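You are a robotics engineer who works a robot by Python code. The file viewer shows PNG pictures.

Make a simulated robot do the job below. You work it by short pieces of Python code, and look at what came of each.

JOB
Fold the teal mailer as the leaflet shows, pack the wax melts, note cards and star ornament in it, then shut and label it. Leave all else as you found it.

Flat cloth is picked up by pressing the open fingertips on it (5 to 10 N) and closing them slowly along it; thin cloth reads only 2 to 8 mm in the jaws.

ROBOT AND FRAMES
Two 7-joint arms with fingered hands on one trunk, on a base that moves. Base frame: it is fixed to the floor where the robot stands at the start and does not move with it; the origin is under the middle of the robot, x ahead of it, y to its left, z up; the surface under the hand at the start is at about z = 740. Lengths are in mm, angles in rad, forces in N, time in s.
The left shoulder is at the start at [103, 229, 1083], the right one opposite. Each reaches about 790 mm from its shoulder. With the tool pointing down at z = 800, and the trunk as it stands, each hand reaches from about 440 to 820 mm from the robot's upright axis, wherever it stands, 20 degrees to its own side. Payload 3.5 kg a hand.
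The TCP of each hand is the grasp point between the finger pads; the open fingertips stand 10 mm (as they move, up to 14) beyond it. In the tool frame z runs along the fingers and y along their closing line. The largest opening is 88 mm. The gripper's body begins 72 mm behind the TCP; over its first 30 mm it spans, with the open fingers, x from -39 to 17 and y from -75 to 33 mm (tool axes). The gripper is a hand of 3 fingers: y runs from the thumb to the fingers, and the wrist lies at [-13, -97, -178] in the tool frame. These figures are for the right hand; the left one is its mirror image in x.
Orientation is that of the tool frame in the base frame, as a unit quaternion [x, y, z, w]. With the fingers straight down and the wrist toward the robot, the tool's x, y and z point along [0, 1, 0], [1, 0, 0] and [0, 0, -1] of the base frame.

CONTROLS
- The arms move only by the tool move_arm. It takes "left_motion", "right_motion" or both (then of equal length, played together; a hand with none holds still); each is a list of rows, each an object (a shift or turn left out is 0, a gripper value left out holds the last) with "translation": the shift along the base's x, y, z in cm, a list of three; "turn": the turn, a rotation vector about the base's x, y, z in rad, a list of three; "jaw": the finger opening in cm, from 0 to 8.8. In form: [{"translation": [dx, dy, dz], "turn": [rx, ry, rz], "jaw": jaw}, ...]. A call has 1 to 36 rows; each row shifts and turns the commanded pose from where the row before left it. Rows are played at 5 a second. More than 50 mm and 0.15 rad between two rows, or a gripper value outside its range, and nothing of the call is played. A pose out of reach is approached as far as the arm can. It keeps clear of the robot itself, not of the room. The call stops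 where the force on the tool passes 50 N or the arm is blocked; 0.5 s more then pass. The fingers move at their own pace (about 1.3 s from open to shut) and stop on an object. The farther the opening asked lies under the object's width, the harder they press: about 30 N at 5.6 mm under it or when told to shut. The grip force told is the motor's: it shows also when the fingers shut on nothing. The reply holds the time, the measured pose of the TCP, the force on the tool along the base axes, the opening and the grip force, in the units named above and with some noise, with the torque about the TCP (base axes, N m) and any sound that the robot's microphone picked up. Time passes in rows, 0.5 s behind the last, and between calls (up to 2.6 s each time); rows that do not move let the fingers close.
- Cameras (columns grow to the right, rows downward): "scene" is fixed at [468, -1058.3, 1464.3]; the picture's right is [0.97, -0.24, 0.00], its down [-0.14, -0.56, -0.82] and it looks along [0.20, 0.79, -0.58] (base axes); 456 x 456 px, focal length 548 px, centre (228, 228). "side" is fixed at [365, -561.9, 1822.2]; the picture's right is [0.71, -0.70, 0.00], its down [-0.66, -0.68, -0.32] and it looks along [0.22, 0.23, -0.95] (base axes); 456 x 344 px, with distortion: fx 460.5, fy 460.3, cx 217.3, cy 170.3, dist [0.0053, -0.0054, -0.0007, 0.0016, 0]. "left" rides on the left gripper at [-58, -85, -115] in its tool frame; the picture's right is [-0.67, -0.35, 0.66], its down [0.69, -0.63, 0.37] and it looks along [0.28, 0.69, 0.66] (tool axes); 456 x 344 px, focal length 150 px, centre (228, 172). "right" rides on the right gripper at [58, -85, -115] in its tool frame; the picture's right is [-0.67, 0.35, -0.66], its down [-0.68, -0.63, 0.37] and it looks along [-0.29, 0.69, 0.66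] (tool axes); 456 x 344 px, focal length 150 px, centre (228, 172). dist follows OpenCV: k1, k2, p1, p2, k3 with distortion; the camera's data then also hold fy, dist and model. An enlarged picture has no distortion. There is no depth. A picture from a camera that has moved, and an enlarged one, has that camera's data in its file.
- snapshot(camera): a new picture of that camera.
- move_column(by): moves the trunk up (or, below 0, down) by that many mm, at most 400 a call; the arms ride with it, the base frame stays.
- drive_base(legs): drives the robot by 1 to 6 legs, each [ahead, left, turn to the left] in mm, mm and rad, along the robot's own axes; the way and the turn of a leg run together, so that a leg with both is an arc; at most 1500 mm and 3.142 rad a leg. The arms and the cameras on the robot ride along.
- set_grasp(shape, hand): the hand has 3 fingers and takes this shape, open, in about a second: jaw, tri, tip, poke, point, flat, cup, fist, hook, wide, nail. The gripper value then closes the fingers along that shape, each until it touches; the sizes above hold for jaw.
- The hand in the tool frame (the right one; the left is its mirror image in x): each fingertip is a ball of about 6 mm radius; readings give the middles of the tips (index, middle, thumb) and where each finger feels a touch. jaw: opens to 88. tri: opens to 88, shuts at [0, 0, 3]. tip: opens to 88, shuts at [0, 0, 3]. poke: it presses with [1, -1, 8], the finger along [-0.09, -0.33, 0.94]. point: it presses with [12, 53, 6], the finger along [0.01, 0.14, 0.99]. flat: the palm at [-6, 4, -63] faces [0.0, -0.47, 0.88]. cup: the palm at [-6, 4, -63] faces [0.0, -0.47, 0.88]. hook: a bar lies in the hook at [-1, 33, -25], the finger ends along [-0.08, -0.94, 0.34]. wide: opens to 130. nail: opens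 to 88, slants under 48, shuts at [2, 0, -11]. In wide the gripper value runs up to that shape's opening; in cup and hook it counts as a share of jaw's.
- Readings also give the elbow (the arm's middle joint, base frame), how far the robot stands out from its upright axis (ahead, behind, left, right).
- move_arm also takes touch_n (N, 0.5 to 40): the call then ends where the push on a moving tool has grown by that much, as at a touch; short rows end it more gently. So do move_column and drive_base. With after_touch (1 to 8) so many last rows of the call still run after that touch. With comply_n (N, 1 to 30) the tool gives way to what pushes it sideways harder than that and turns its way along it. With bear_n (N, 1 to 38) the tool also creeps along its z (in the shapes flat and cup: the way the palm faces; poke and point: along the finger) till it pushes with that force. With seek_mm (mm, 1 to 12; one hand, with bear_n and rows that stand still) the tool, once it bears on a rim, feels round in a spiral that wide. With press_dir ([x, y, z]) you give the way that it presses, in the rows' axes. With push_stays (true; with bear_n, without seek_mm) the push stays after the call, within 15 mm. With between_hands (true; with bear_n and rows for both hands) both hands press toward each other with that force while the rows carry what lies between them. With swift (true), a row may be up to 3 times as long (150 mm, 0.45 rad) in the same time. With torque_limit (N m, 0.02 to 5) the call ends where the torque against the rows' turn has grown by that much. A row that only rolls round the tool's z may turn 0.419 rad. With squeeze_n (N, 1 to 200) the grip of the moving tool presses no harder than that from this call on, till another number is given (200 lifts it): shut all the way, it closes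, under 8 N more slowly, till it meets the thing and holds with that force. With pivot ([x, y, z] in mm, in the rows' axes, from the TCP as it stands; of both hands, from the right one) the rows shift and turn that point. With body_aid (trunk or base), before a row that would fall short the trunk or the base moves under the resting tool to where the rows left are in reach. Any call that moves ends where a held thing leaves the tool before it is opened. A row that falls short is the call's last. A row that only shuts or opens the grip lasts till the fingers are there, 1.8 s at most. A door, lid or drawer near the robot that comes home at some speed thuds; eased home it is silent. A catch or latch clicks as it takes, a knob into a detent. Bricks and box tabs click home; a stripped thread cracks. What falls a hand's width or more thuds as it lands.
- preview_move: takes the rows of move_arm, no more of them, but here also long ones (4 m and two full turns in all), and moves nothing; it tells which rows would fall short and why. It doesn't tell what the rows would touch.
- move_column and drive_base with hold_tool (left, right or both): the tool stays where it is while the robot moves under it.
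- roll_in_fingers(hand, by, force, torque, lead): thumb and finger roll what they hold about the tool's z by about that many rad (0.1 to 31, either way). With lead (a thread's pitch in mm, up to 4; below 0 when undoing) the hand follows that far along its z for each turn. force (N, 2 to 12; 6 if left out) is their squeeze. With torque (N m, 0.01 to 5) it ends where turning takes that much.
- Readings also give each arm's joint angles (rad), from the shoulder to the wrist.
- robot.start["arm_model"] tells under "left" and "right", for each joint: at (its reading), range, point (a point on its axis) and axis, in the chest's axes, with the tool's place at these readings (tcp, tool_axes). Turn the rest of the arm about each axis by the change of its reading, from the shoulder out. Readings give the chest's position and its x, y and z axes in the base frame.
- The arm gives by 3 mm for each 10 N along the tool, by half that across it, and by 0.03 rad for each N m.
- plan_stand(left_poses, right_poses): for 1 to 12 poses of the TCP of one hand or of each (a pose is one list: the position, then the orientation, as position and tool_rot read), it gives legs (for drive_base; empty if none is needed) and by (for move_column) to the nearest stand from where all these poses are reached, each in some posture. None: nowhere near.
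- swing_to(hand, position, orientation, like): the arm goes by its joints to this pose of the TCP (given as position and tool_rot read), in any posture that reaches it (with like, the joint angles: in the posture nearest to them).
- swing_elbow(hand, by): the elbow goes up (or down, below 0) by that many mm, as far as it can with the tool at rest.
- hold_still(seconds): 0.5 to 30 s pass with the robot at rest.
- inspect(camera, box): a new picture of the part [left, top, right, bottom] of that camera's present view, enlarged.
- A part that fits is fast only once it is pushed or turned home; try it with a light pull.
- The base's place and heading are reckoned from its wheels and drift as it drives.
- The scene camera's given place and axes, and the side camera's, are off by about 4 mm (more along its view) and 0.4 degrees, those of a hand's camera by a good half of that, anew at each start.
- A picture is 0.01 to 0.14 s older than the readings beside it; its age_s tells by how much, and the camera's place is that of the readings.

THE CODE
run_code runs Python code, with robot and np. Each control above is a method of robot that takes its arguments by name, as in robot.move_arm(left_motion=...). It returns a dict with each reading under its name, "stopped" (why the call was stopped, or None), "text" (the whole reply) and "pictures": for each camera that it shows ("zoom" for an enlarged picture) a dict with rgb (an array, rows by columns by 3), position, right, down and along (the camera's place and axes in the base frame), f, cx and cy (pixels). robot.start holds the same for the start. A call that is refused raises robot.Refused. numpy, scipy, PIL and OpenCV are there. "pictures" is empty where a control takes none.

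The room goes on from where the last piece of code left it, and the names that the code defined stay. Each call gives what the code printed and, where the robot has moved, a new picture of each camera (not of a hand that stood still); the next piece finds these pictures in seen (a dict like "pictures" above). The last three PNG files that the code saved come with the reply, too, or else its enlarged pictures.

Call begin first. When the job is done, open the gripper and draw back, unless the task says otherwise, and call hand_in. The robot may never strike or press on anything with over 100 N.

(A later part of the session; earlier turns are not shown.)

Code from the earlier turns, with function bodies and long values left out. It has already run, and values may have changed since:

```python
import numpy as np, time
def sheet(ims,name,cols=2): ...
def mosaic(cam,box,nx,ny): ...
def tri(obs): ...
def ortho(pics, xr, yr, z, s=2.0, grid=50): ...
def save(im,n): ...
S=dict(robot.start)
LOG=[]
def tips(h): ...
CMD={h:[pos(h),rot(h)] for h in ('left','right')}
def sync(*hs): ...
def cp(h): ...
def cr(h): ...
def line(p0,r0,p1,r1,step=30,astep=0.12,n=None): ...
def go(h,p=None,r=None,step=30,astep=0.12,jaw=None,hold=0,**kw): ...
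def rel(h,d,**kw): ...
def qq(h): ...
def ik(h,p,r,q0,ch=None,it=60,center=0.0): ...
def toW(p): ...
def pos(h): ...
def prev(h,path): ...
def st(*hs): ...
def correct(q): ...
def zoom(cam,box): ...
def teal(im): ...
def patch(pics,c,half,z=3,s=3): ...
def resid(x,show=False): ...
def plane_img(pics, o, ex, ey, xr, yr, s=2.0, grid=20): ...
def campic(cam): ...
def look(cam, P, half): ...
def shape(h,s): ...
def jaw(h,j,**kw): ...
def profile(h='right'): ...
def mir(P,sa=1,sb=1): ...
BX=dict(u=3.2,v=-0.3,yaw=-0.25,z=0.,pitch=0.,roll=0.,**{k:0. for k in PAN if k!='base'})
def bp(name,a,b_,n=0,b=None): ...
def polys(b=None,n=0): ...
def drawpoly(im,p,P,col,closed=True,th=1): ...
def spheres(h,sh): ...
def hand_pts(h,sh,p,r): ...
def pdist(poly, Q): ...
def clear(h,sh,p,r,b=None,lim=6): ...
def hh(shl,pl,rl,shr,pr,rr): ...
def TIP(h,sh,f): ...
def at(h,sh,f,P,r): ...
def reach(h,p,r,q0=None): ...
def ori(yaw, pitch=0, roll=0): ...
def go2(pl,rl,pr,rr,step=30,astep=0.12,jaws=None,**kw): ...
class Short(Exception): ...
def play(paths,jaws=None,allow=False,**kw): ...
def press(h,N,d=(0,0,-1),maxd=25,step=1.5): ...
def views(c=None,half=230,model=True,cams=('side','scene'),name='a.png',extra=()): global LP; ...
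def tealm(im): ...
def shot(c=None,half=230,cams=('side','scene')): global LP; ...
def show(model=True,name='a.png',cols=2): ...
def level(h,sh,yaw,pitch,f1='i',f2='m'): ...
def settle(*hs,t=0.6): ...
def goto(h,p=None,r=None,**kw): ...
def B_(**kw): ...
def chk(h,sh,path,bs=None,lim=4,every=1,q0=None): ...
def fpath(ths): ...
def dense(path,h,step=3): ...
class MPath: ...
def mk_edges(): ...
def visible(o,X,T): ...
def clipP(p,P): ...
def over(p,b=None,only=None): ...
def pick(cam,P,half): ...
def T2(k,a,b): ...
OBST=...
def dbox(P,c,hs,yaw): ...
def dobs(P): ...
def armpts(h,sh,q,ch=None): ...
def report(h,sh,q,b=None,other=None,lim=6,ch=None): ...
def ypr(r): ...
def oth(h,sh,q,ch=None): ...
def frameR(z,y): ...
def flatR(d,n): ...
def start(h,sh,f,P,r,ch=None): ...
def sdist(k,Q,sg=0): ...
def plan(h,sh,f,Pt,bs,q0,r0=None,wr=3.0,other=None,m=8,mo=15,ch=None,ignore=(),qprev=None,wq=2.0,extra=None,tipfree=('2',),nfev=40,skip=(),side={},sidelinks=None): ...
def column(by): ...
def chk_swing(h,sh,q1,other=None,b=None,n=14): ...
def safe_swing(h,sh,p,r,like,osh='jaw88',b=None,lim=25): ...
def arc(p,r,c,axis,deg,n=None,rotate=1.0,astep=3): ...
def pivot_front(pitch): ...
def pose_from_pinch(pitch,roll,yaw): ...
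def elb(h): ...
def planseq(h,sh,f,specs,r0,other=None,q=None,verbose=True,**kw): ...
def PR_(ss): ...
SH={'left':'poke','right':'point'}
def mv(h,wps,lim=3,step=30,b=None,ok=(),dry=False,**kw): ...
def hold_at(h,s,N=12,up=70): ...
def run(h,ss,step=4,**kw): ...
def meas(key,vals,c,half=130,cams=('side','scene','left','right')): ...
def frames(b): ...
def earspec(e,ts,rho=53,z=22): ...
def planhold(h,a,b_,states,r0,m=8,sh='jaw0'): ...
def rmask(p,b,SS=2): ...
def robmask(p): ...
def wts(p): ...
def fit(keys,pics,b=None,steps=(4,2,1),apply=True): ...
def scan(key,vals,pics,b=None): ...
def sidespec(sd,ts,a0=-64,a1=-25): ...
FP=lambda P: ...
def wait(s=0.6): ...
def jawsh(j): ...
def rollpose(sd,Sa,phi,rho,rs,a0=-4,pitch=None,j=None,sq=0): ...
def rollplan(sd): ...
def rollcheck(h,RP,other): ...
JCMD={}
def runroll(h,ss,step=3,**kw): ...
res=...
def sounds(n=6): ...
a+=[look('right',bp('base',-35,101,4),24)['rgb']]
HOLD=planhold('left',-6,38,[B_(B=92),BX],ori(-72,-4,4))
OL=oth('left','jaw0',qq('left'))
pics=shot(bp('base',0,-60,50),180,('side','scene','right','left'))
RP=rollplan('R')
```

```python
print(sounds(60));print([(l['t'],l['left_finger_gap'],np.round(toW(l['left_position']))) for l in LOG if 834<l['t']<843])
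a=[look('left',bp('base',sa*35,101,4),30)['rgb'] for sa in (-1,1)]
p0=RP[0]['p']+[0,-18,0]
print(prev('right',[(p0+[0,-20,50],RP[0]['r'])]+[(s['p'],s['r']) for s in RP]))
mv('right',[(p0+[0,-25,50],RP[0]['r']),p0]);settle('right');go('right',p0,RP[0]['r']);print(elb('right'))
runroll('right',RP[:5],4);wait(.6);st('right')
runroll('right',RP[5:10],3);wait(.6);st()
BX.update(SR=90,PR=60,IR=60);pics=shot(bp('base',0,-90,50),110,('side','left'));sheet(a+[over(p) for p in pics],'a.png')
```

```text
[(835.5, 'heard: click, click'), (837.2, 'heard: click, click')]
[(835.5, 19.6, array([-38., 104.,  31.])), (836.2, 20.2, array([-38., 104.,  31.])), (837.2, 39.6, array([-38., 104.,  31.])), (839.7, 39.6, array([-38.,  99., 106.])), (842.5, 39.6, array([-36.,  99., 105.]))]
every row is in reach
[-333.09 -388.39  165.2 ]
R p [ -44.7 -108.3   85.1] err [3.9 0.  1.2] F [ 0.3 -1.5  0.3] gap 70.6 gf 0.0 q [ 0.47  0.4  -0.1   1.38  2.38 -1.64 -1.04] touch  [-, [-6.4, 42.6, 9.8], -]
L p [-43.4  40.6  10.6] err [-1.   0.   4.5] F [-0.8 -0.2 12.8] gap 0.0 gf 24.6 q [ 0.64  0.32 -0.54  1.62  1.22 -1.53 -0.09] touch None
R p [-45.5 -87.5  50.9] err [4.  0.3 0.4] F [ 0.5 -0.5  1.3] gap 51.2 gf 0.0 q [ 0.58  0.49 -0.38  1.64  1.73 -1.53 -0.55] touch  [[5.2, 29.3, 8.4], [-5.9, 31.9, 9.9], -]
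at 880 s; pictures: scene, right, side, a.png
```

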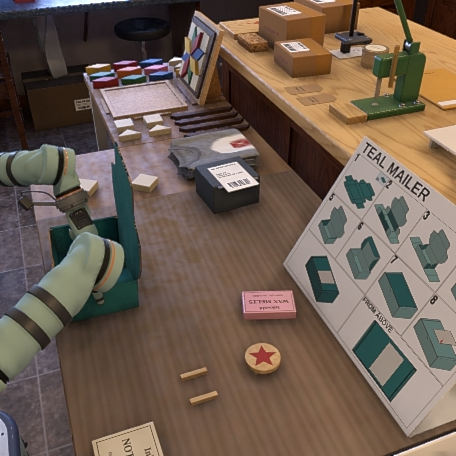

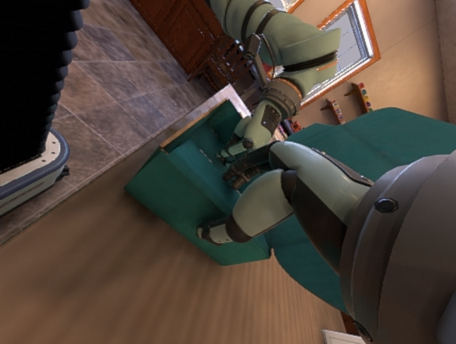

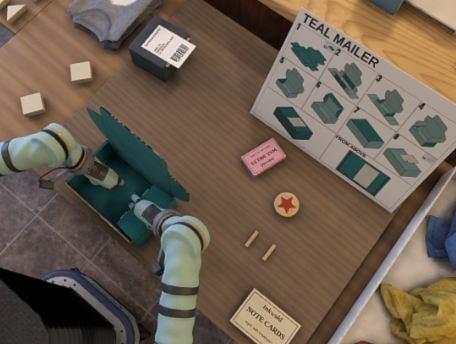

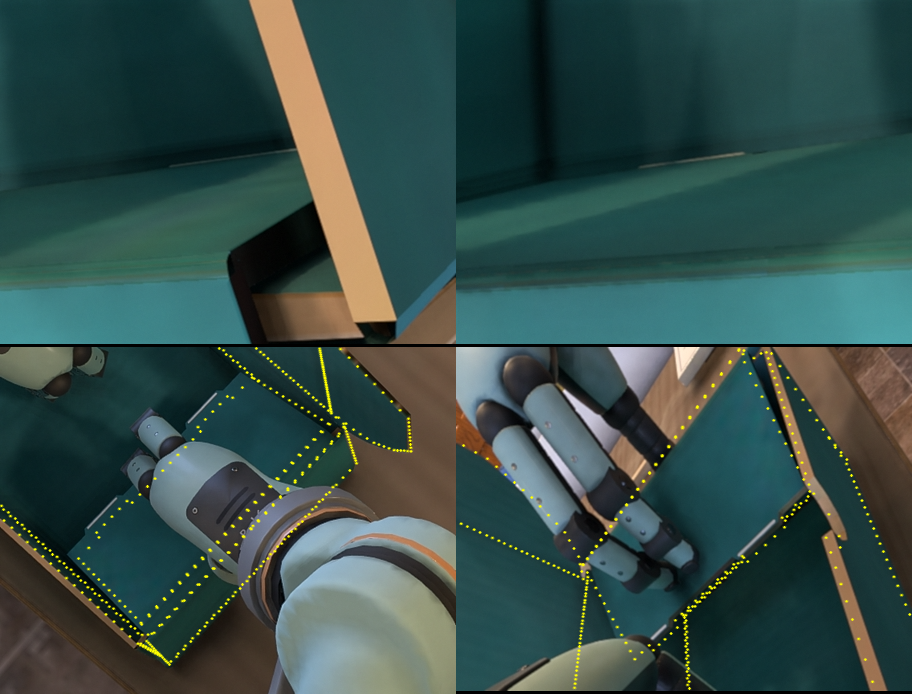

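```python
res=runroll('right',RP[10:13],2.5);wait(.6);st('right')
rel('right',[0,-2.5,0],step=1.5)
for sq in (24,32):
    res=jaw('right',4,squeeze_n=sq,allow=True);wait(1);print(sq);st('right')
    if S['right_finger_gap']<14: break
rel('right',[0,-2.5,-2],step=1);wait(.6);st('right');print(sounds())
shot(bp('base',0,-90,25),90,('side','left'));show(False)
```

```text
R p [-48.6 -97.3  32.2] err [2.  0.6 0.9] F [ 0.3 -1.1  3.5] gap 25.4 gf 1.6 q [ 0.72  0.52 -0.59  1.66  1.53 -1.7  -0.23] touch  [[5.6, 13.2, 5.7], -, [0.4, -14.1, 0.9]]
24
R p [ -47.9 -103.3   30.8] err [ 2.7 -3.  -0.5] F [ -0.3 -10.5   0.1] gap 14.4 gf 23.8 q [ 0.72  0.53 -0.59  1.66  1.53 -1.7  -0.24] touch  [[5.4, 4.7, 2.7], [-9.2, 4.9, 2.0], [0.3, -6.4, -1.1]]
32
R p [ -47.3 -101.7   30.8] err [ 3.3 -1.3 -0.5] F [-1.5 -5.5  1.3] gap 8.3 gf 23.9 q [ 0.72  0.53 -0.59  1.66  1.54 -1.7  -0.24] touch  [[3.8, 4.2, 1.8], [-9.3, 4.7, 1.5], [-0.2, -5.9, 0.6]]
R p [ -47.3 -102.4   30.8] err [3.4 0.5 1.5] F [ 1.8 -1.4  4.8] gap 8.3 gf 23.9 q [ 0.72  0.53 -0.59  1.66  1.54 -1.69 -0.24] touch  [[7.3, 3.9, 1.6], [-9.2, 3.5, 2.6], [-0.5, -6.2, 0.6]]
[]
at 890 s; pictures: scene, right, side, a.png
```

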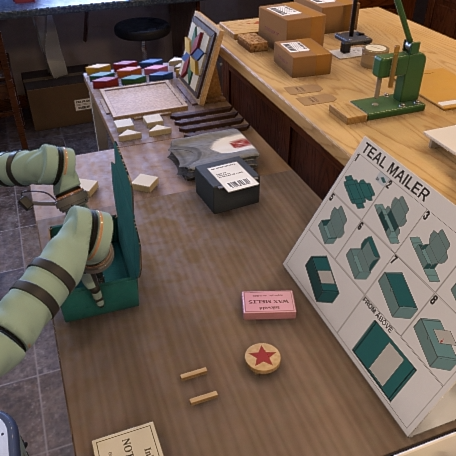

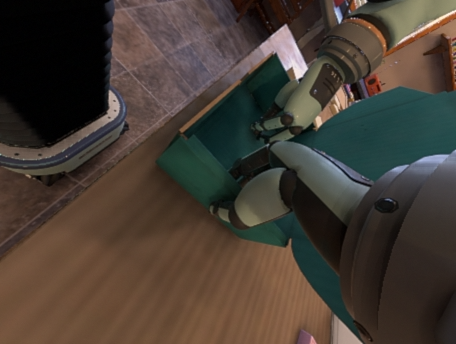

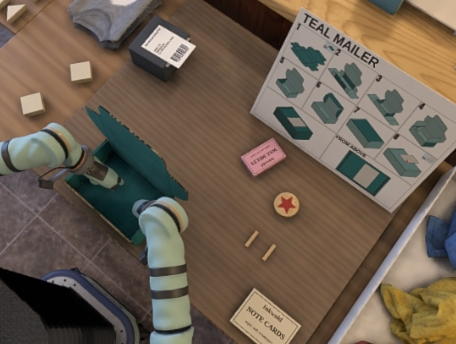

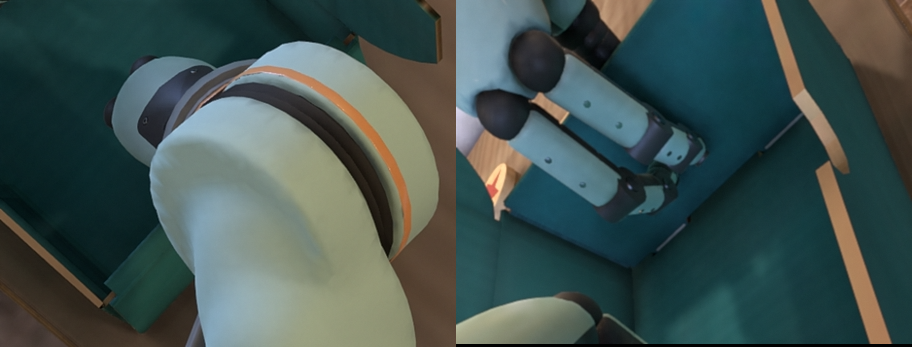

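```python
rel('right',[0,0,2],step=1);jaw('right',20,allow=True);wait(1);st('right');jaw('right',40,allow=True);wait(1);print(sounds(8))
SH['right']='jaw40';BX.update(SR=90,PR=90,IR=90,eFR=90,eBR=90)
a=[look('left',bp('base',sa*35,-101,4),28)['rgb'] for sa in (-1,1)]+[look('right',bp('base',sa*35,101,4),28)['rgb'] for sa in (-1,1)]
sheet(a,'b.png')
rel('right',[0,4,80],step=12);rel('left',[0,0,110],step=15);settle()
mv('right',[([-90,-250,190],ori(55,5))]);mv('left',[([-90,220,190],ori(-55,5))]);settle()
pics=shot(bp('base',0,0,80),210,('side','scene','right','left'));fit(['u','v','yaw','F','B','lid','SL','SR'],pics,steps=(2,1));show(False);print(sounds(12))
```

```text
>> heard: click, click
R p [ -46.4 -102.6   30.8] err [ 4.2  0.3 -0.5] F [ 0.4 -0.3  0. ] gap 19.3 gf 0.1 q [ 0.72  0.53 -0.59  1.66  1.54 -1.69 -0.24] touch None
[(891.9, 'heard: click, click')]
{'u': -41.6, 'v': 1.5, 'yaw': -2.4, 'F': 86.0, 'B': 88.0, 'lid': -1.0, 'SL': 91.0, 'SR': 91.0}
[(891.9, 'heard: click, click')]
at 904 s; pictures: scene, right, left, side, b.png, a.png
```

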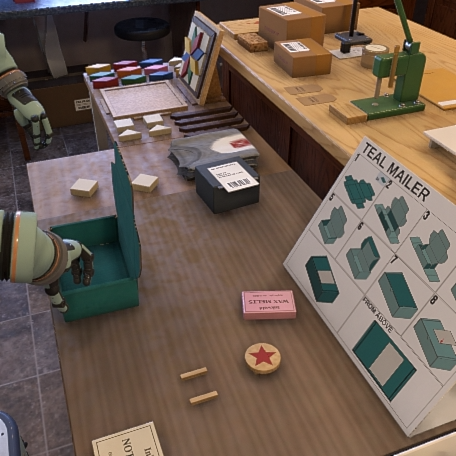

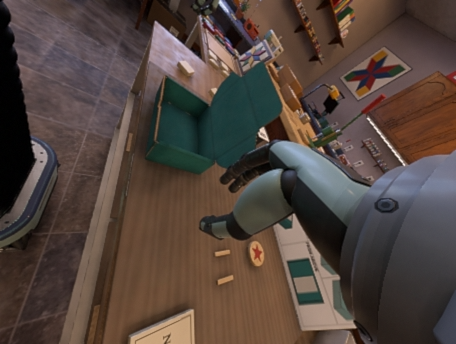

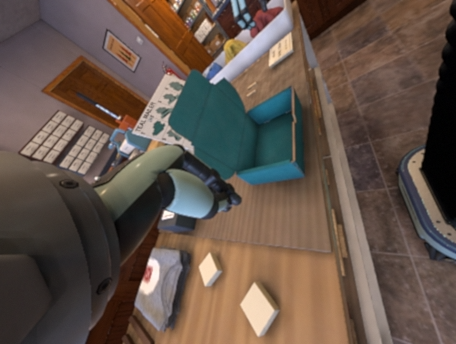

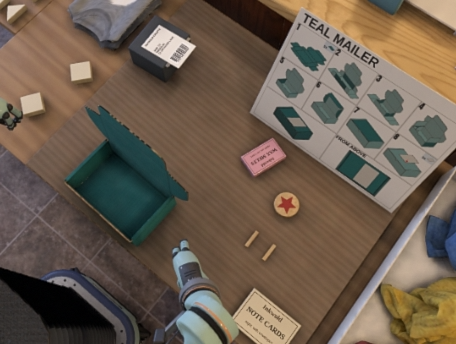

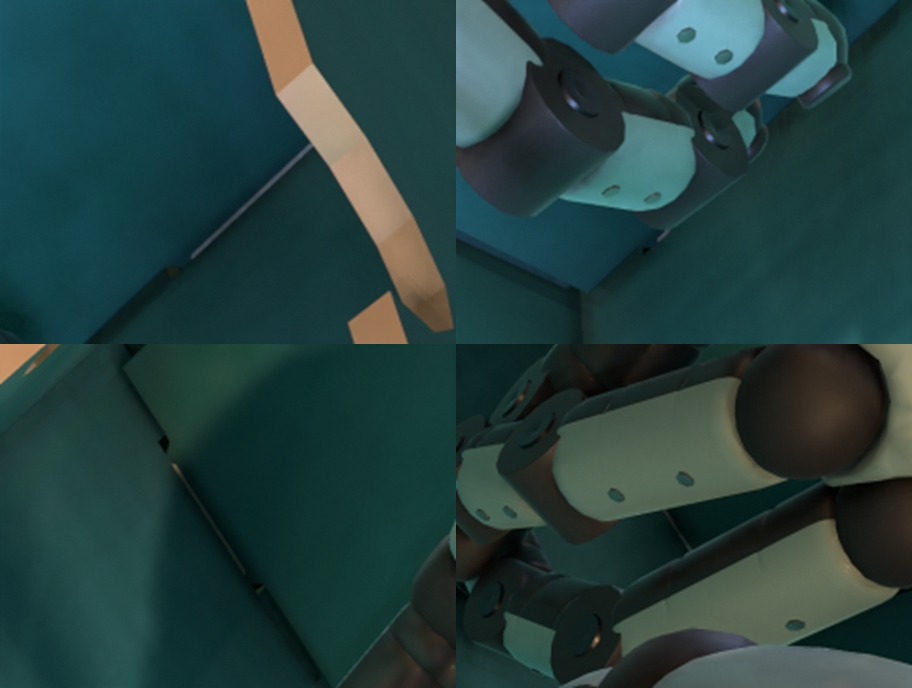

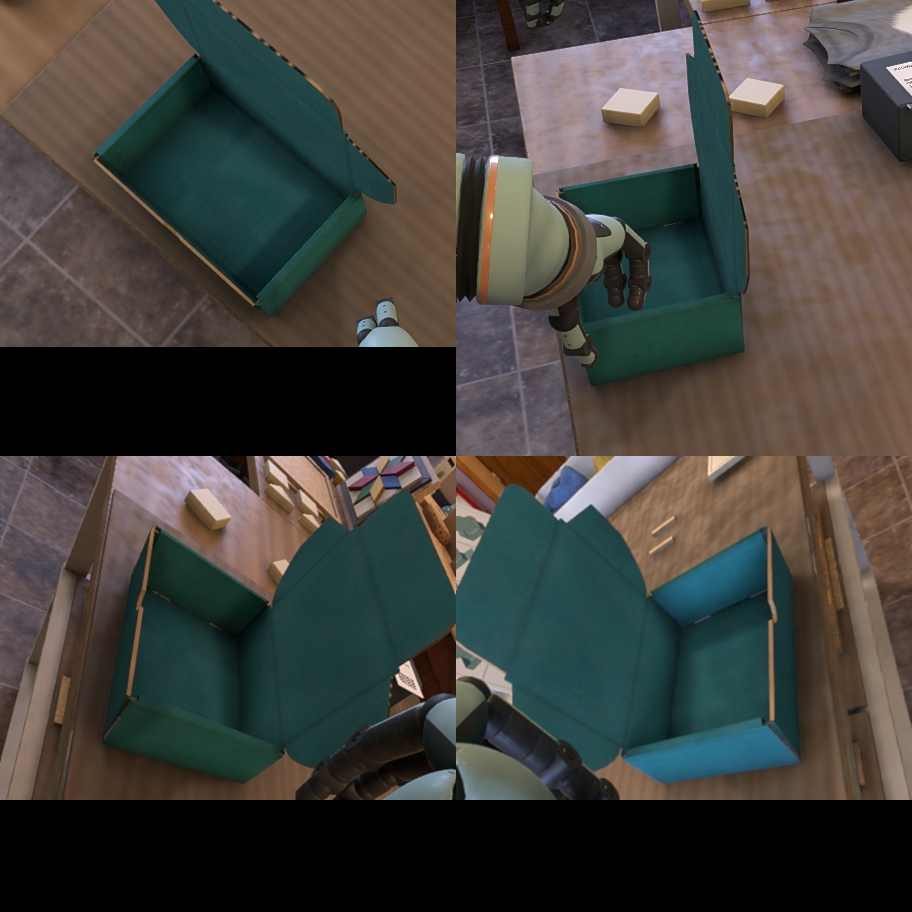

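```python
shape('right','wide');SH['right']='wide'
mv('right',[([-66,-438,130],ori(0))]);settle('right')
for j in (110,98,88):
    jaw('right',j);wait(.5);print(j,S['right_finger_gap'],S['right_fingertips'])
jaw('right',110)
C1=mosaic('right',[0,0,456,344],3,3)
save(ortho(C1,(-140,10),(-530,-350),16,s=4,grid=10),'a.png')
sheet([look('right',[-66,-400,10],70)['rgb'],look('scene',[-40,-380,10],60)['rgb']],'b.png')
```

```text
110 109.6 [[5.4, 59.4, -3.6], [-9.1, 60.9, -3.3], [0.0, -62.0, -4.1]]
98 99.8 [[4.7, 54.4, -1.2], [-9.0, 55.8, 0.5], [-0.7, -54.6, -1.2]]
88 87.1 [[5.3, 49.1, 2.3], [-9.1, 49.5, 3.0], [-0.7, -49.8, 1.2]]
at 914 s; pictures: scene, right, side, a.png, b.png
```

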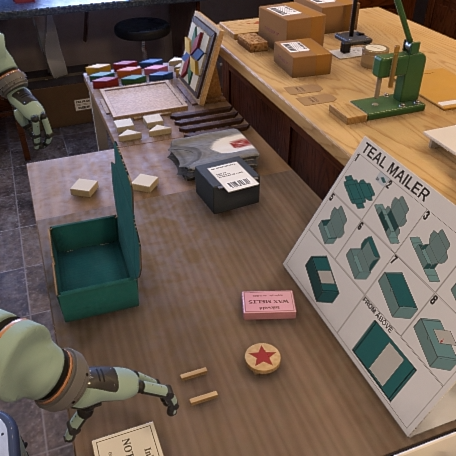

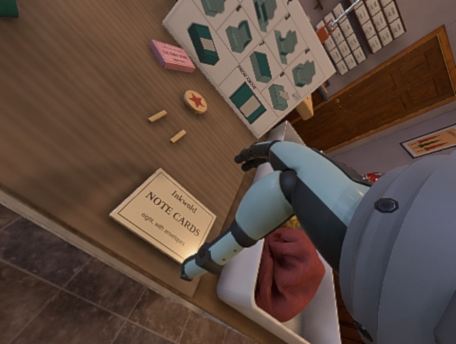

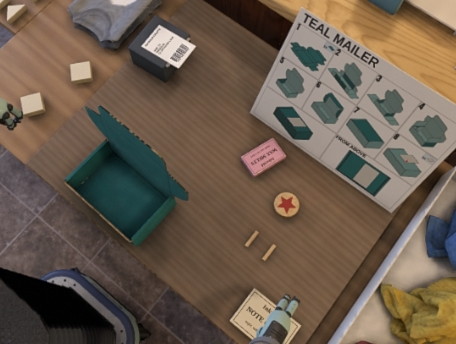

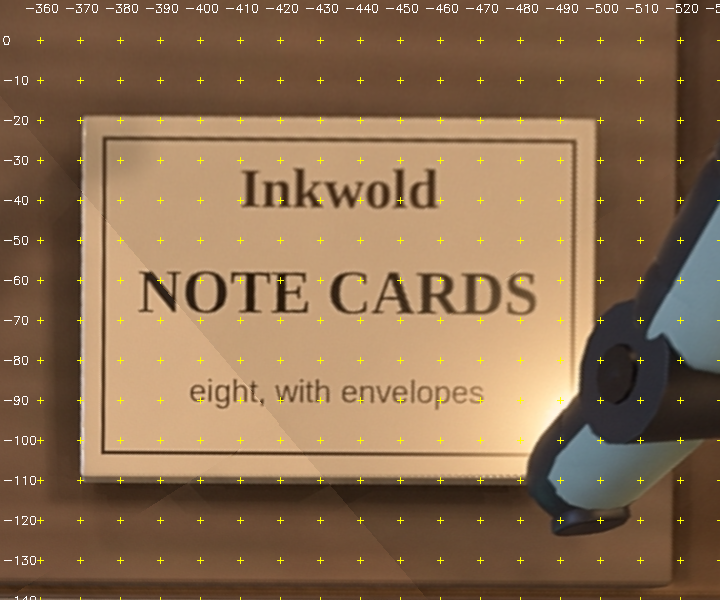

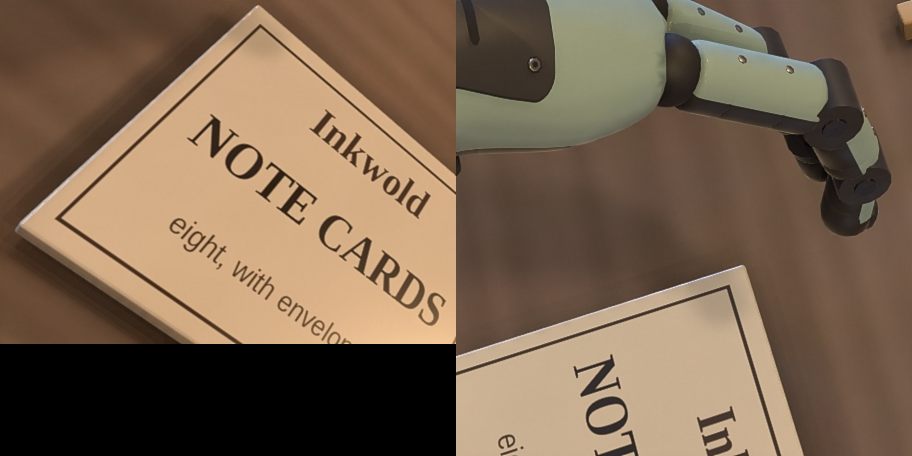

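```python
import inspect as _ins
print(BX); print(OBST); print(SH); st()
```

```text
{'u': np.float64(-41.639873215503314), 'v': 1.5, 'yaw': -2.4000000000000004, 'z': 0, 'pitch': 0, 'roll': 0, 'F': 86, 'B': 88.0, 'lid': -1, 'T': 0.0, 'eFL': 90, 'eBL': 90, 'wL': 0.0, 'SL': 91, 'PL': 90, 'IL': 90, 'eFR': 90, 'eBR': 90, 'wR': 1, 'SR': 91, 'PR': 90, 'IR': 90, 'ho': 0.7}
{'wax': ((243, -202.5, 9), (47, 28, 9), -20), 'star': ((184, -317, 8), (31, 31, 8), 0), 'riser': ((66, -326, 4), (23, 30, 4), 0), 'cards': ((-66, -438, 8), (45, 65, 8), 0), 'printer': ((310, 186, 39), (60, 55, 39), 5), 'label': ((311, 153, 77), (39, 58, 1), 5), 'blk1': ((138, 318, 10), (26, 26, 10), 40), 'blk2': ((-12, 345, 10), (26, 26, 10), 40), 'shirt': ((330, 420, 20), (100, 130, 22), 0), 'leaf': ((420, -315, 150), (97, 215, 150), 0), 'basket': ((150, -750, 60), (280, 205, 60), 0)}
{'left': 'jaw0', 'right': 'wide'}
L p [-90.8 222.1 193.7] err [-0.  -0.3  0. ] F [-0.2 -0.1 -0.8] gap 0.0 gf 24.5 q [ 0.44  0.84 -0.01  2.18  1.83 -1.78  0.34] touch None
R p [ -67.  -437.9  128.5] err [ 0.8 -0.6  1.4] F [-0.5  0.2 -0.1] gap 109.9 gf 0.1 q [ 0.09  0.99  0.22  1.95  1.34 -1.5   0.68] touch None
at 914 s; pictures: none, as the robot has not moved
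```

```python
ps={c:robot.snapshot(camera=c)['pictures'][c] for c in ['scene','side','right','left']}
from PIL import Image
for c in ['scene','side','right']:
    Image.fromarray(ps[c]['rgb']).resize((ps[c]['rgb'].shape[1]*2,ps[c]['rgb'].shape[0]*2),Image.LANCZOS).save(c+'_now.png')
```

```text
at 914 s; pictures: scene_now.png, side_now.png, right_now.png
```

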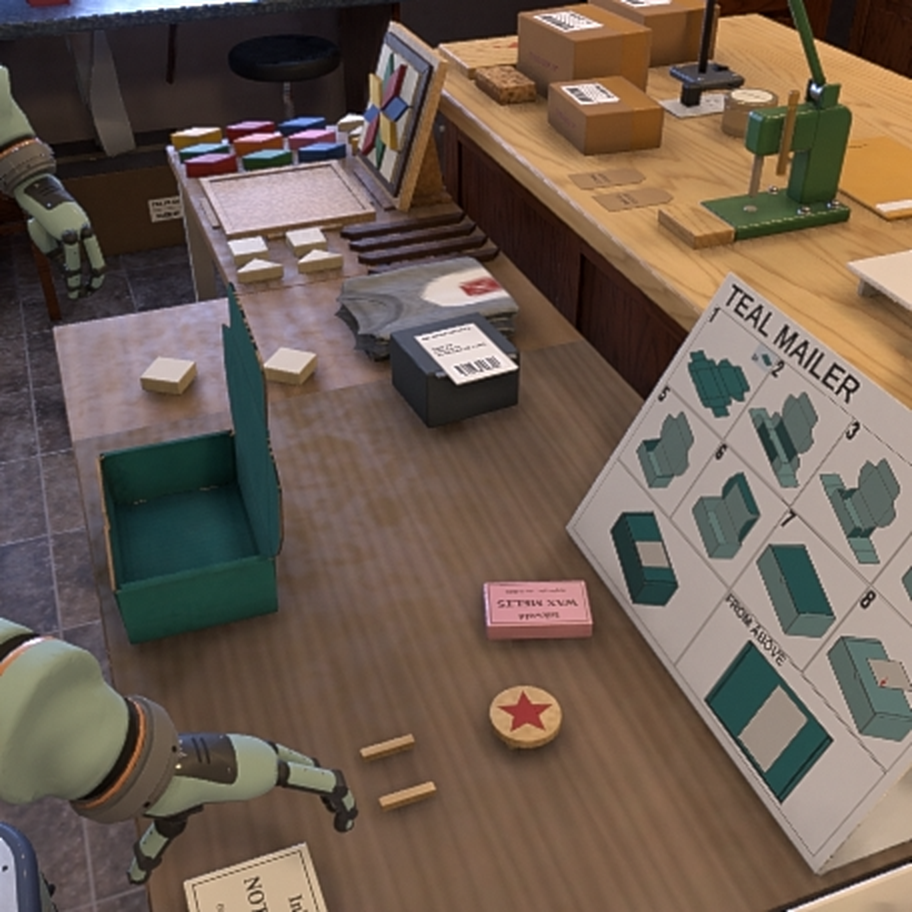

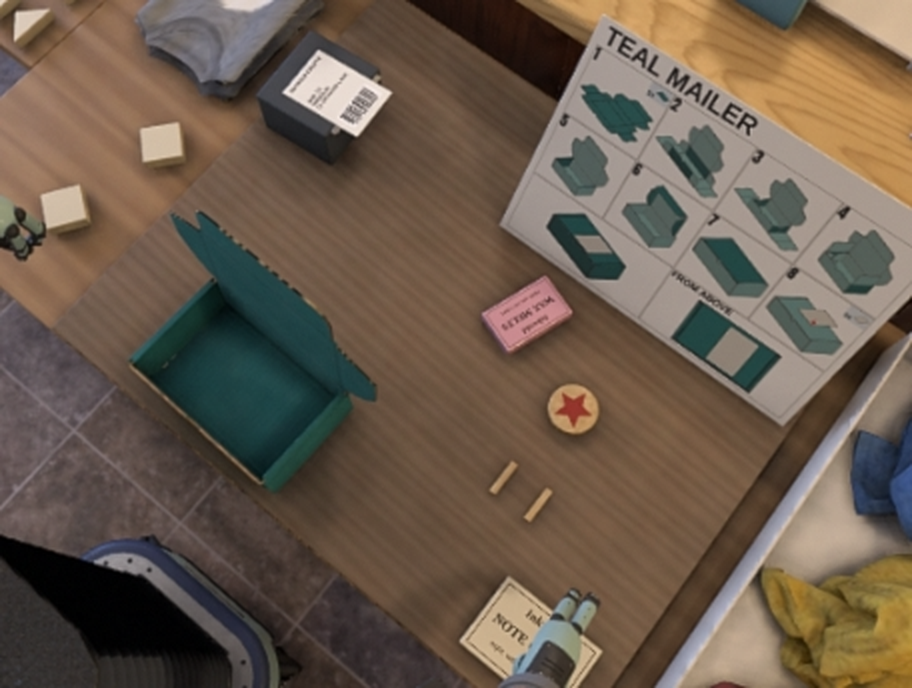

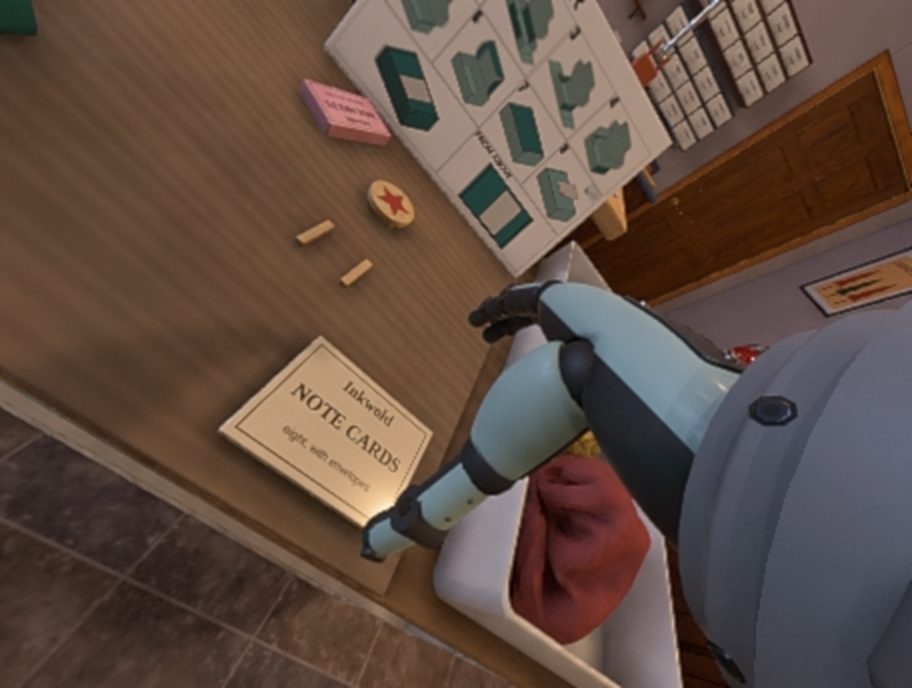

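```python
sync('right','left')
OB0=dict(OBST)
print(prev('right',line(cp('right'),cr('right'),np.array([-65,-436,15.]),ori(0))))
goto('right',[-65,-436,45],ori(0))
st('right');print(tips('right'))
LP={k:look(k,[-65,-436,20],110) for k in ('side','scene','right')}
show(False)
```

```text
every row is in reach
R p [ -66.1 -434.7   46.1] err [-1.1  1.3  1.1] F [-0.5  0.2 -0.8] gap 109.8 gf 0.0 q [ 0.07  0.84  0.14  1.83  1.15 -1.32  0.51] touch None
[[  -5.87 -429.46   51.32]
 [  -5.55 -443.05   48.69]
 [-127.26 -434.99   50.49]]
at 917 s; pictures: scene, right, side, a.png
```

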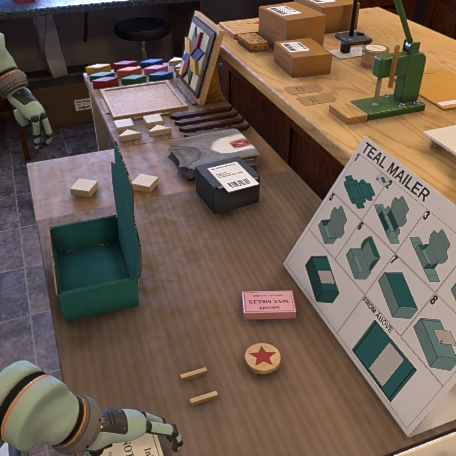

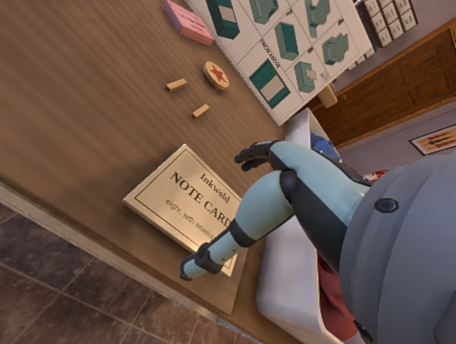

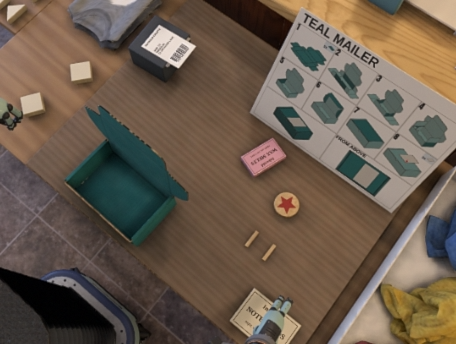

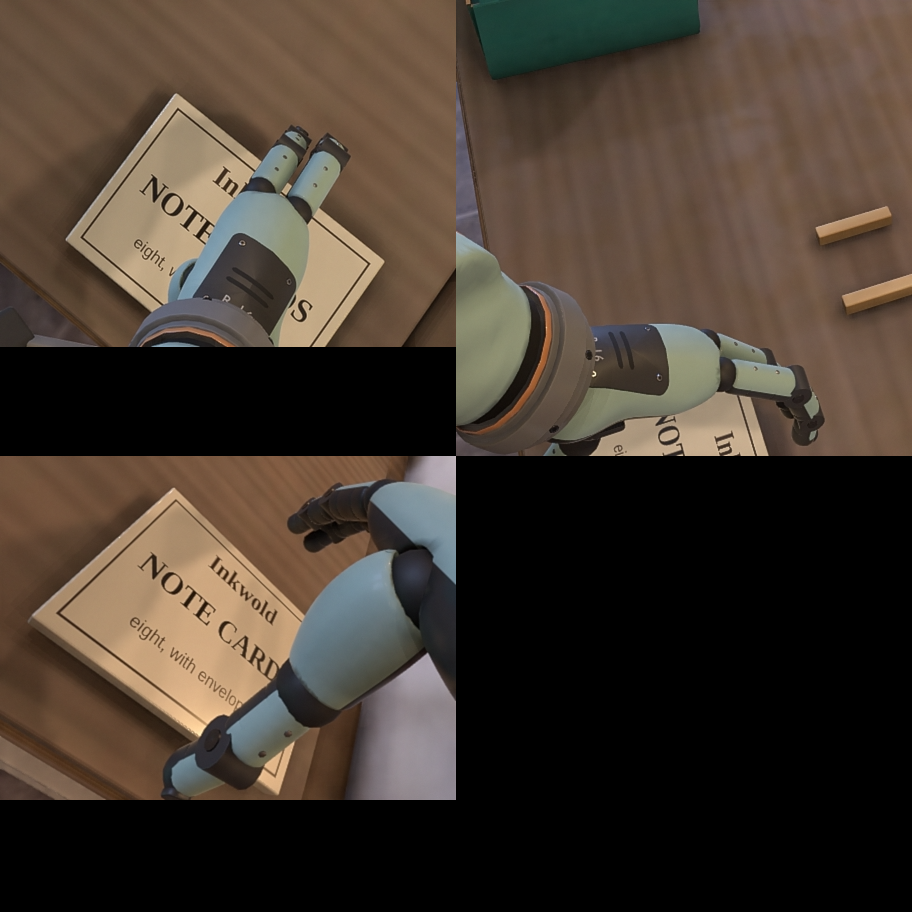

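```python
R_,S_=LP['right'],LP['side']
print(tri([(R_,29,163),(S_,66,239)]) if False else '')
try:
    print(tri([(R_,(29,163)),(S_,(66,239))]));print(tri([(R_,(175,33)),(S_,(177,94))]))
except Exception as e:
    print(e);print(tri([(R_,29,163),(S_,66,239)]));print(tri([(R_,175,33),(S_,177,94)]))
z1=zoom('right',[112,175,172,220]);z2=zoom('right',[200,240,260,285])
im=plane_img([z1],np.array([-109.5,-436,0]),np.array([0,-1.,0]),np.array([0,0,1.]),(-75,-10),(-10,35),s=10,grid=5)
sheet([z1['rgb'],z2['rgb'],im],'a.png',2)
```

```text
not enough values to unpack (expected 3, got 2)
(array([-111.19, -372.37,   16.21]), [np.float64(1.2), np.float64(1.2)])
(array([ -22.63, -373.51,   18.82]), [np.float64(1.2), np.float64(1.2)])
at 917 s; pictures: a.png
```

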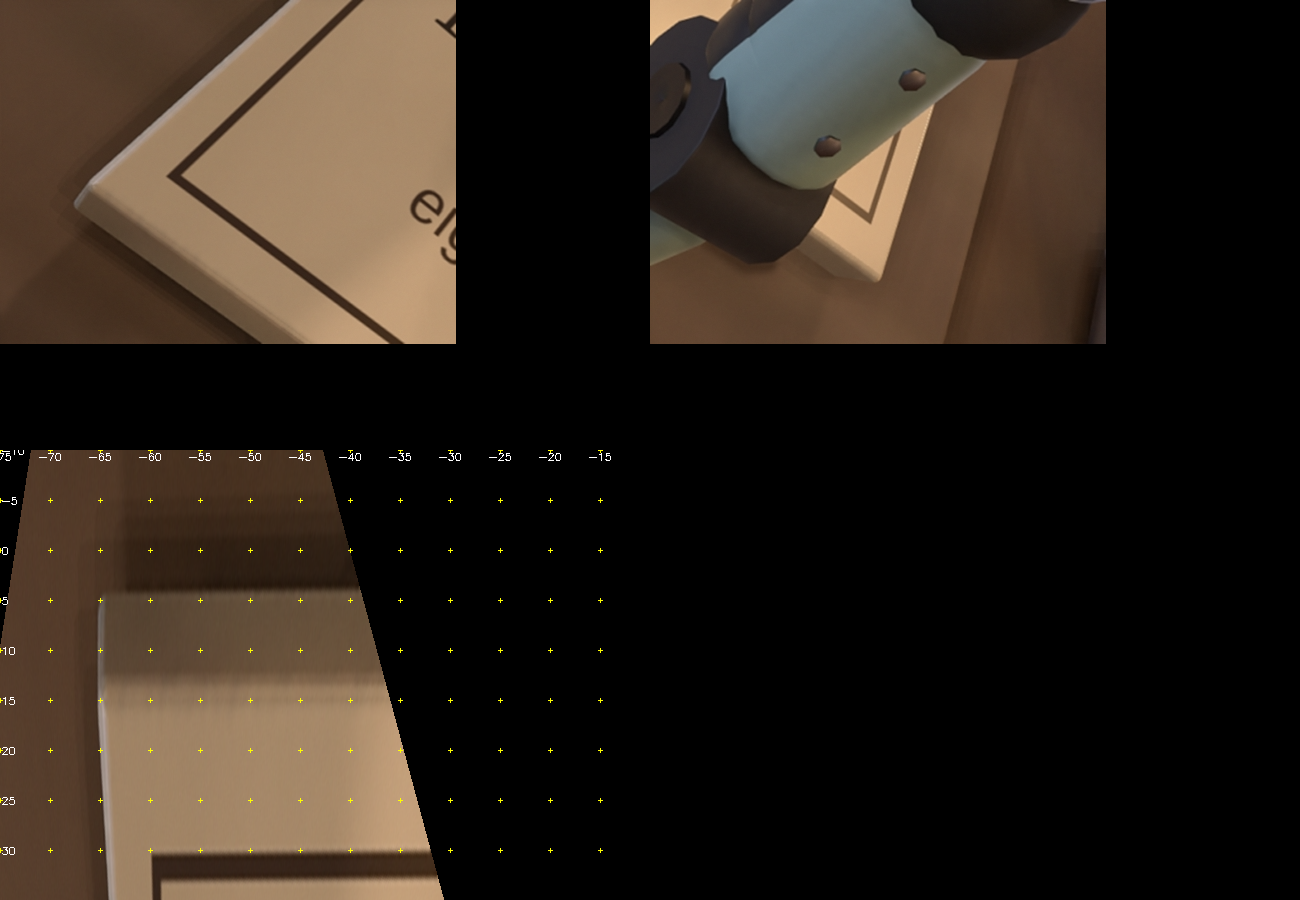

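```python
goto('right',[-66,-436,24],ori(0))
go('right',[-66,-436,14],ori(0),step=3,touch_n=4)
wait();st('right');print(tips('right'))
jaw('right',100);wait();print(tips('right'))
jaw('right',70,squeeze_n=8);wait();st('right');print(tips('right'))
LP={k:look(k,[-65,-436,20],110) for k in ('side','scene','right')}
show(False)
```

```text
R p [ -64.1 -435.8   14.7] err [1.9 0.2 0.7] F [ 0.1  0.2 -0.4] gap 109.8 gf 0.1 q [ 0.07  0.77  0.12  1.76  1.07 -1.25  0.44] touch None
[[  -3.88 -431.11   20.26]
 [  -3.66 -444.7    17.63]
 [-125.31 -435.61   18.74]]
[[  -8.14 -431.24   15.64]
 [  -8.33 -444.83   15.1 ]
 [-120.98 -435.4    16.47]]
R p [ -62.6 -436.1   15.2] err [ 3.4 -0.1  1.2] F [-1.2  0.3  3.5] gap 83.7 gf 8.2 q [ 0.07  0.77  0.12  1.77  1.07 -1.25  0.44] touch  [[5.0, 43.2, -4.8], [-9.8, 42.9, 3.4], [-0.2, -45.6, -1.3]]
[[ -13.85 -431.1    12.27]
 [ -16.05 -446.68   11.97]
 [-114.5  -435.03   14.81]]
at 925 s; pictures: scene, right, side, a.png
```

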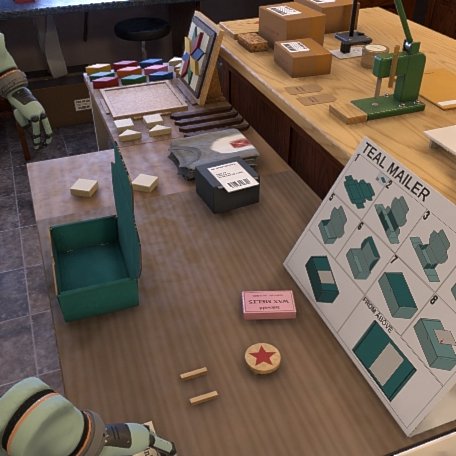

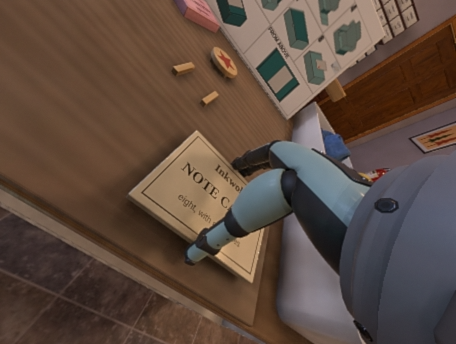

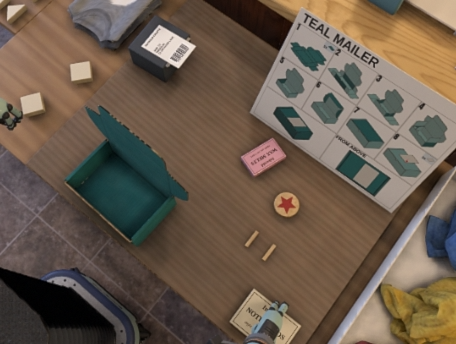

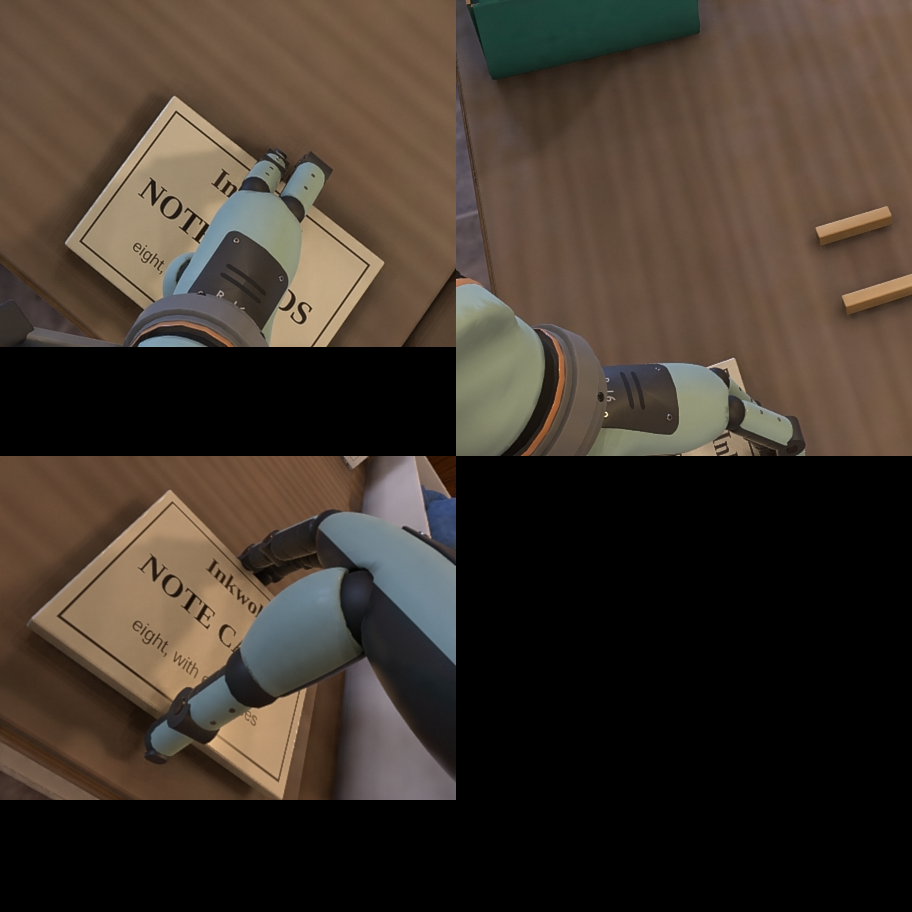

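```python
CMD['right']=[pos('right')+np.array([0,0,0.]),cr('right')]
go('right',cp('right')+[0,0,8],step=2);wait();st('right')
go('right',cp('right')+[0,0,30],step=6);wait();st('right');print(tips('right'))
LP={k:look(k,[-65,-436,50],110) for k in ('side','scene','right')}
show(False)
```

```text
R p [ -63.8 -436.1   21.2] err [-1.2 -0.1 -2. ] F [ 0.7  0.4 -1.4] gap 83.6 gf 7.0 q [ 0.07  0.78  0.12  1.78  1.08 -1.26  0.45] touch  [[4.0, 42.6, -4.1], [-9.8, 43.1, 3.7], [-0.3, -46.2, -0.9]]
R p [ -65.4 -434.9   52.1] err [-2.8  1.1 -1.1] F [-0.1 -0.4 -1.7] gap 85.4 gf 7.9 q [ 0.07  0.84  0.15  1.85  1.15 -1.34  0.53] touch  [[6.5, 42.8, -4.7], [-10.1, 43.2, 4.4], [0.8, -46.3, -1.3]]
[[ -18.03 -429.85   48.94]
 [ -17.63 -443.85   49.03]
 [-116.29 -435.61   50.44]]
at 928 s; pictures: scene, right, side, a.png
```

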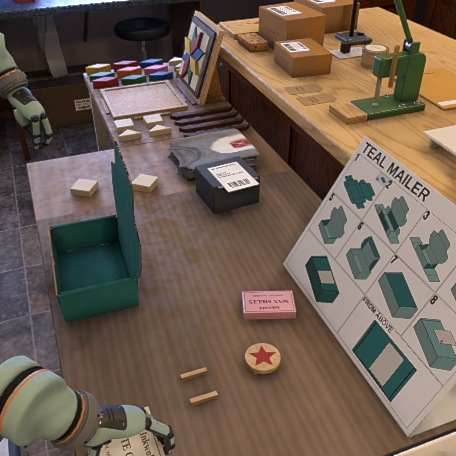

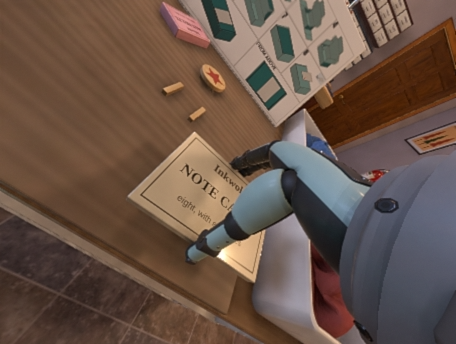

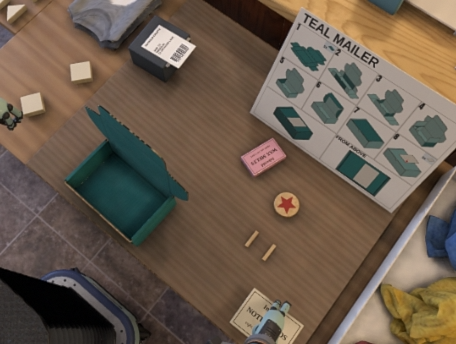

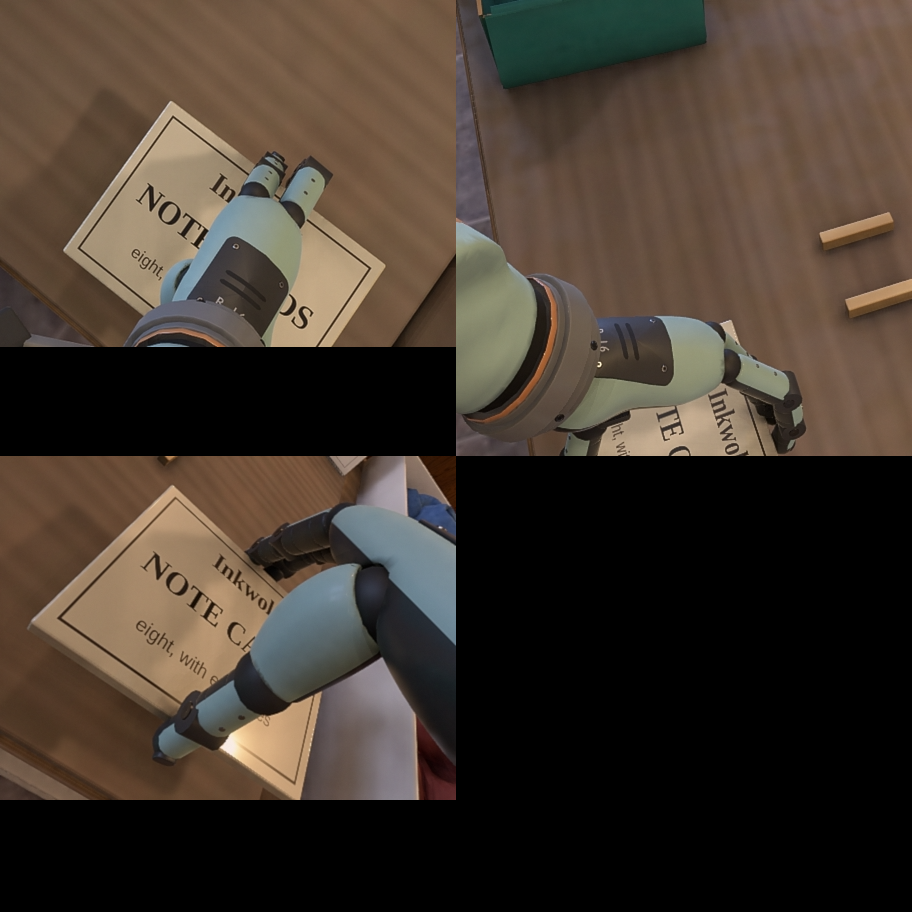

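```python
OBST.pop('cards');OBST['riser2']=((-66,-436,4),(40,50,4),0)
SH['right']='jaw88'
for yaw in (-2.4,):
  for z in (110,80,60,40,20,9):
    for du in (0,-3):
        p=np.array([BX['u']+du,BX['v'],z]);q,e=ik('right',p,ori(yaw),qq('right'),center=0.15)
        print(z,du,np.round(q,2),np.round(e,2),report('right','jaw88',q,lim=12))
path=line(cp('right'),cr('right'),np.array([-66,-436,105.]),ori(0))+line(np.array([-66,-436,105.]),ori(0),np.array([-50,0,105.]),ori(-2.4))+line(np.array([-50,0,105.]),ori(-2.4),np.array([-43,0,8.]),ori(-2.4))
print(prev('right',path))
```

```text
110 0 [ 0.81  0.19 -0.73  1.84  0.86 -2.24  1.8 ] 0.0 {'lid': (8.9, 'm1')}
110 -3 [ 0.8   0.18 -0.73  1.85  0.86 -2.25  1.8 ] 0.0 {'lid': (11.9, 'm1')}
80 0 [ 0.76  0.19 -0.76  1.79  0.75 -2.11  1.73] 0.0 {'lid': (7.4, 'm1')}
80 -3 [ 0.75  0.19 -0.76  1.8   0.75 -2.12  1.74] 0.0 {'lid': (10.4, 'm1')}
60 0 [ 0.73  0.18 -0.78  1.76  0.68 -2.03  1.69] 0.0 {'B': (6.7, 'm1'), 'lid': (6.3, 'm1')}
60 -3 [ 0.72  0.18 -0.78  1.77  0.67 -2.04  1.69] 0.0 {'F': (10.9, 't2'), 'B': (9.6, 'm1'), 'lid': (9.3, 'm1')}
40 0 [ 0.7   0.18 -0.79  1.72  0.61 -1.95  1.65] 0.0 {'B': (5.6, 'm1'), 'lid': (7.1, 'm1')}
40 -3 [ 0.69  0.18 -0.79  1.73  0.61 -1.96  1.66] 0.0 {'F': (9.3, 't2'), 'B': (8.6, 'm1'), 'lid': (10.1, 'm1')}
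20 0 [ 0.68  0.17 -0.8   1.67  0.54 -1.87  1.62] 0.0 {'base': (8.4, 'm2'), 'F': (10.8, 't2'), 'B': (4.9, 'm1'), 'lid': (11.0, 'm0'), 'table': (11.0, 'm2')}
20 -3 [ 0.67  0.17 -0.8   1.68  0.54 -1.87  1.62] 0.0 {'base': (8.4, 'm2'), 'F': (7.9, 't2'), 'B': (7.9, 'm1'), 'table': (11.0, 'm2')}
9 0 [ 0.66  0.17 -0.8   1.65  0.51 -1.82  1.6 ] 0.0 {'base': (-2.6, 'm2'), 'F': (10.1, 't2'), 'B': (4.5, 'm1'), 'table': (-0.0, 'm2')}
9 -3 [ 0.65  0.17 -0.81  1.66  0.51 -1.83  1.6 ] 0.0 {'base': (-2.6, 'm2'), 'F': (7.1, 't2'), 'B': (7.5, 'm1'), 'table': (-0.0, 'm2')}
every row is in reach
at 928 s; pictures: scene, side
```

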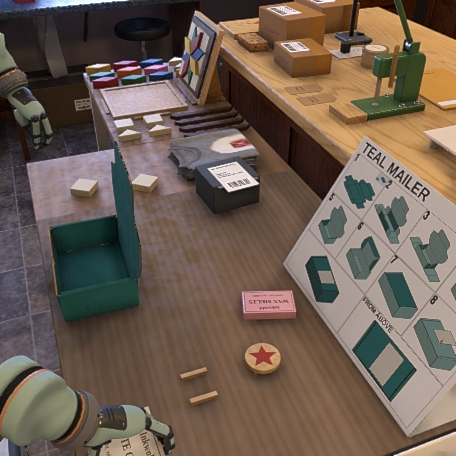

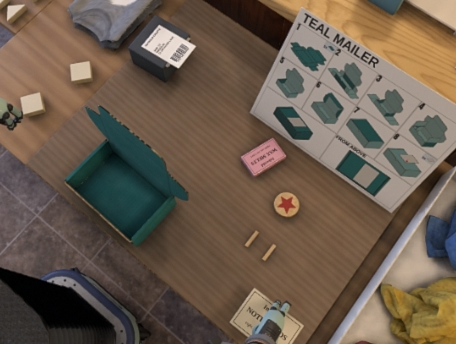

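```python
mv('right',[([-66,-436,110],ori(0)),([-62,-150,110],ori(-2.4)),([-55,0,110],ori(-2.4))],step=20,lim=8)
goto('right',[-45,1,85],ori(-2.4),step=8)
st('right');print(tips('right'))
LP={k:look(k,[-42,0,50],150) for k in ('side','scene','right','left')}
show(True)
```

```text
R p [-44.1   0.2  86.7] err [ 0.9 -0.8  1.7] F [ 0.   0.  -1.4] gap 86.1 gf 8.1 q [ 0.81  0.24 -0.81  1.83  0.84 -2.16  1.83] touch  [[5.4, 41.6, -3.1], [-10.3, 42.3, 4.5], [0.8, -46.6, -1.2]]
[[  3.98   3.17  83.29]
 [  3.16 -12.01  82.69]
 [-96.24   2.15  85.59]]
at 937 s; pictures: scene, right, side, a.png
```

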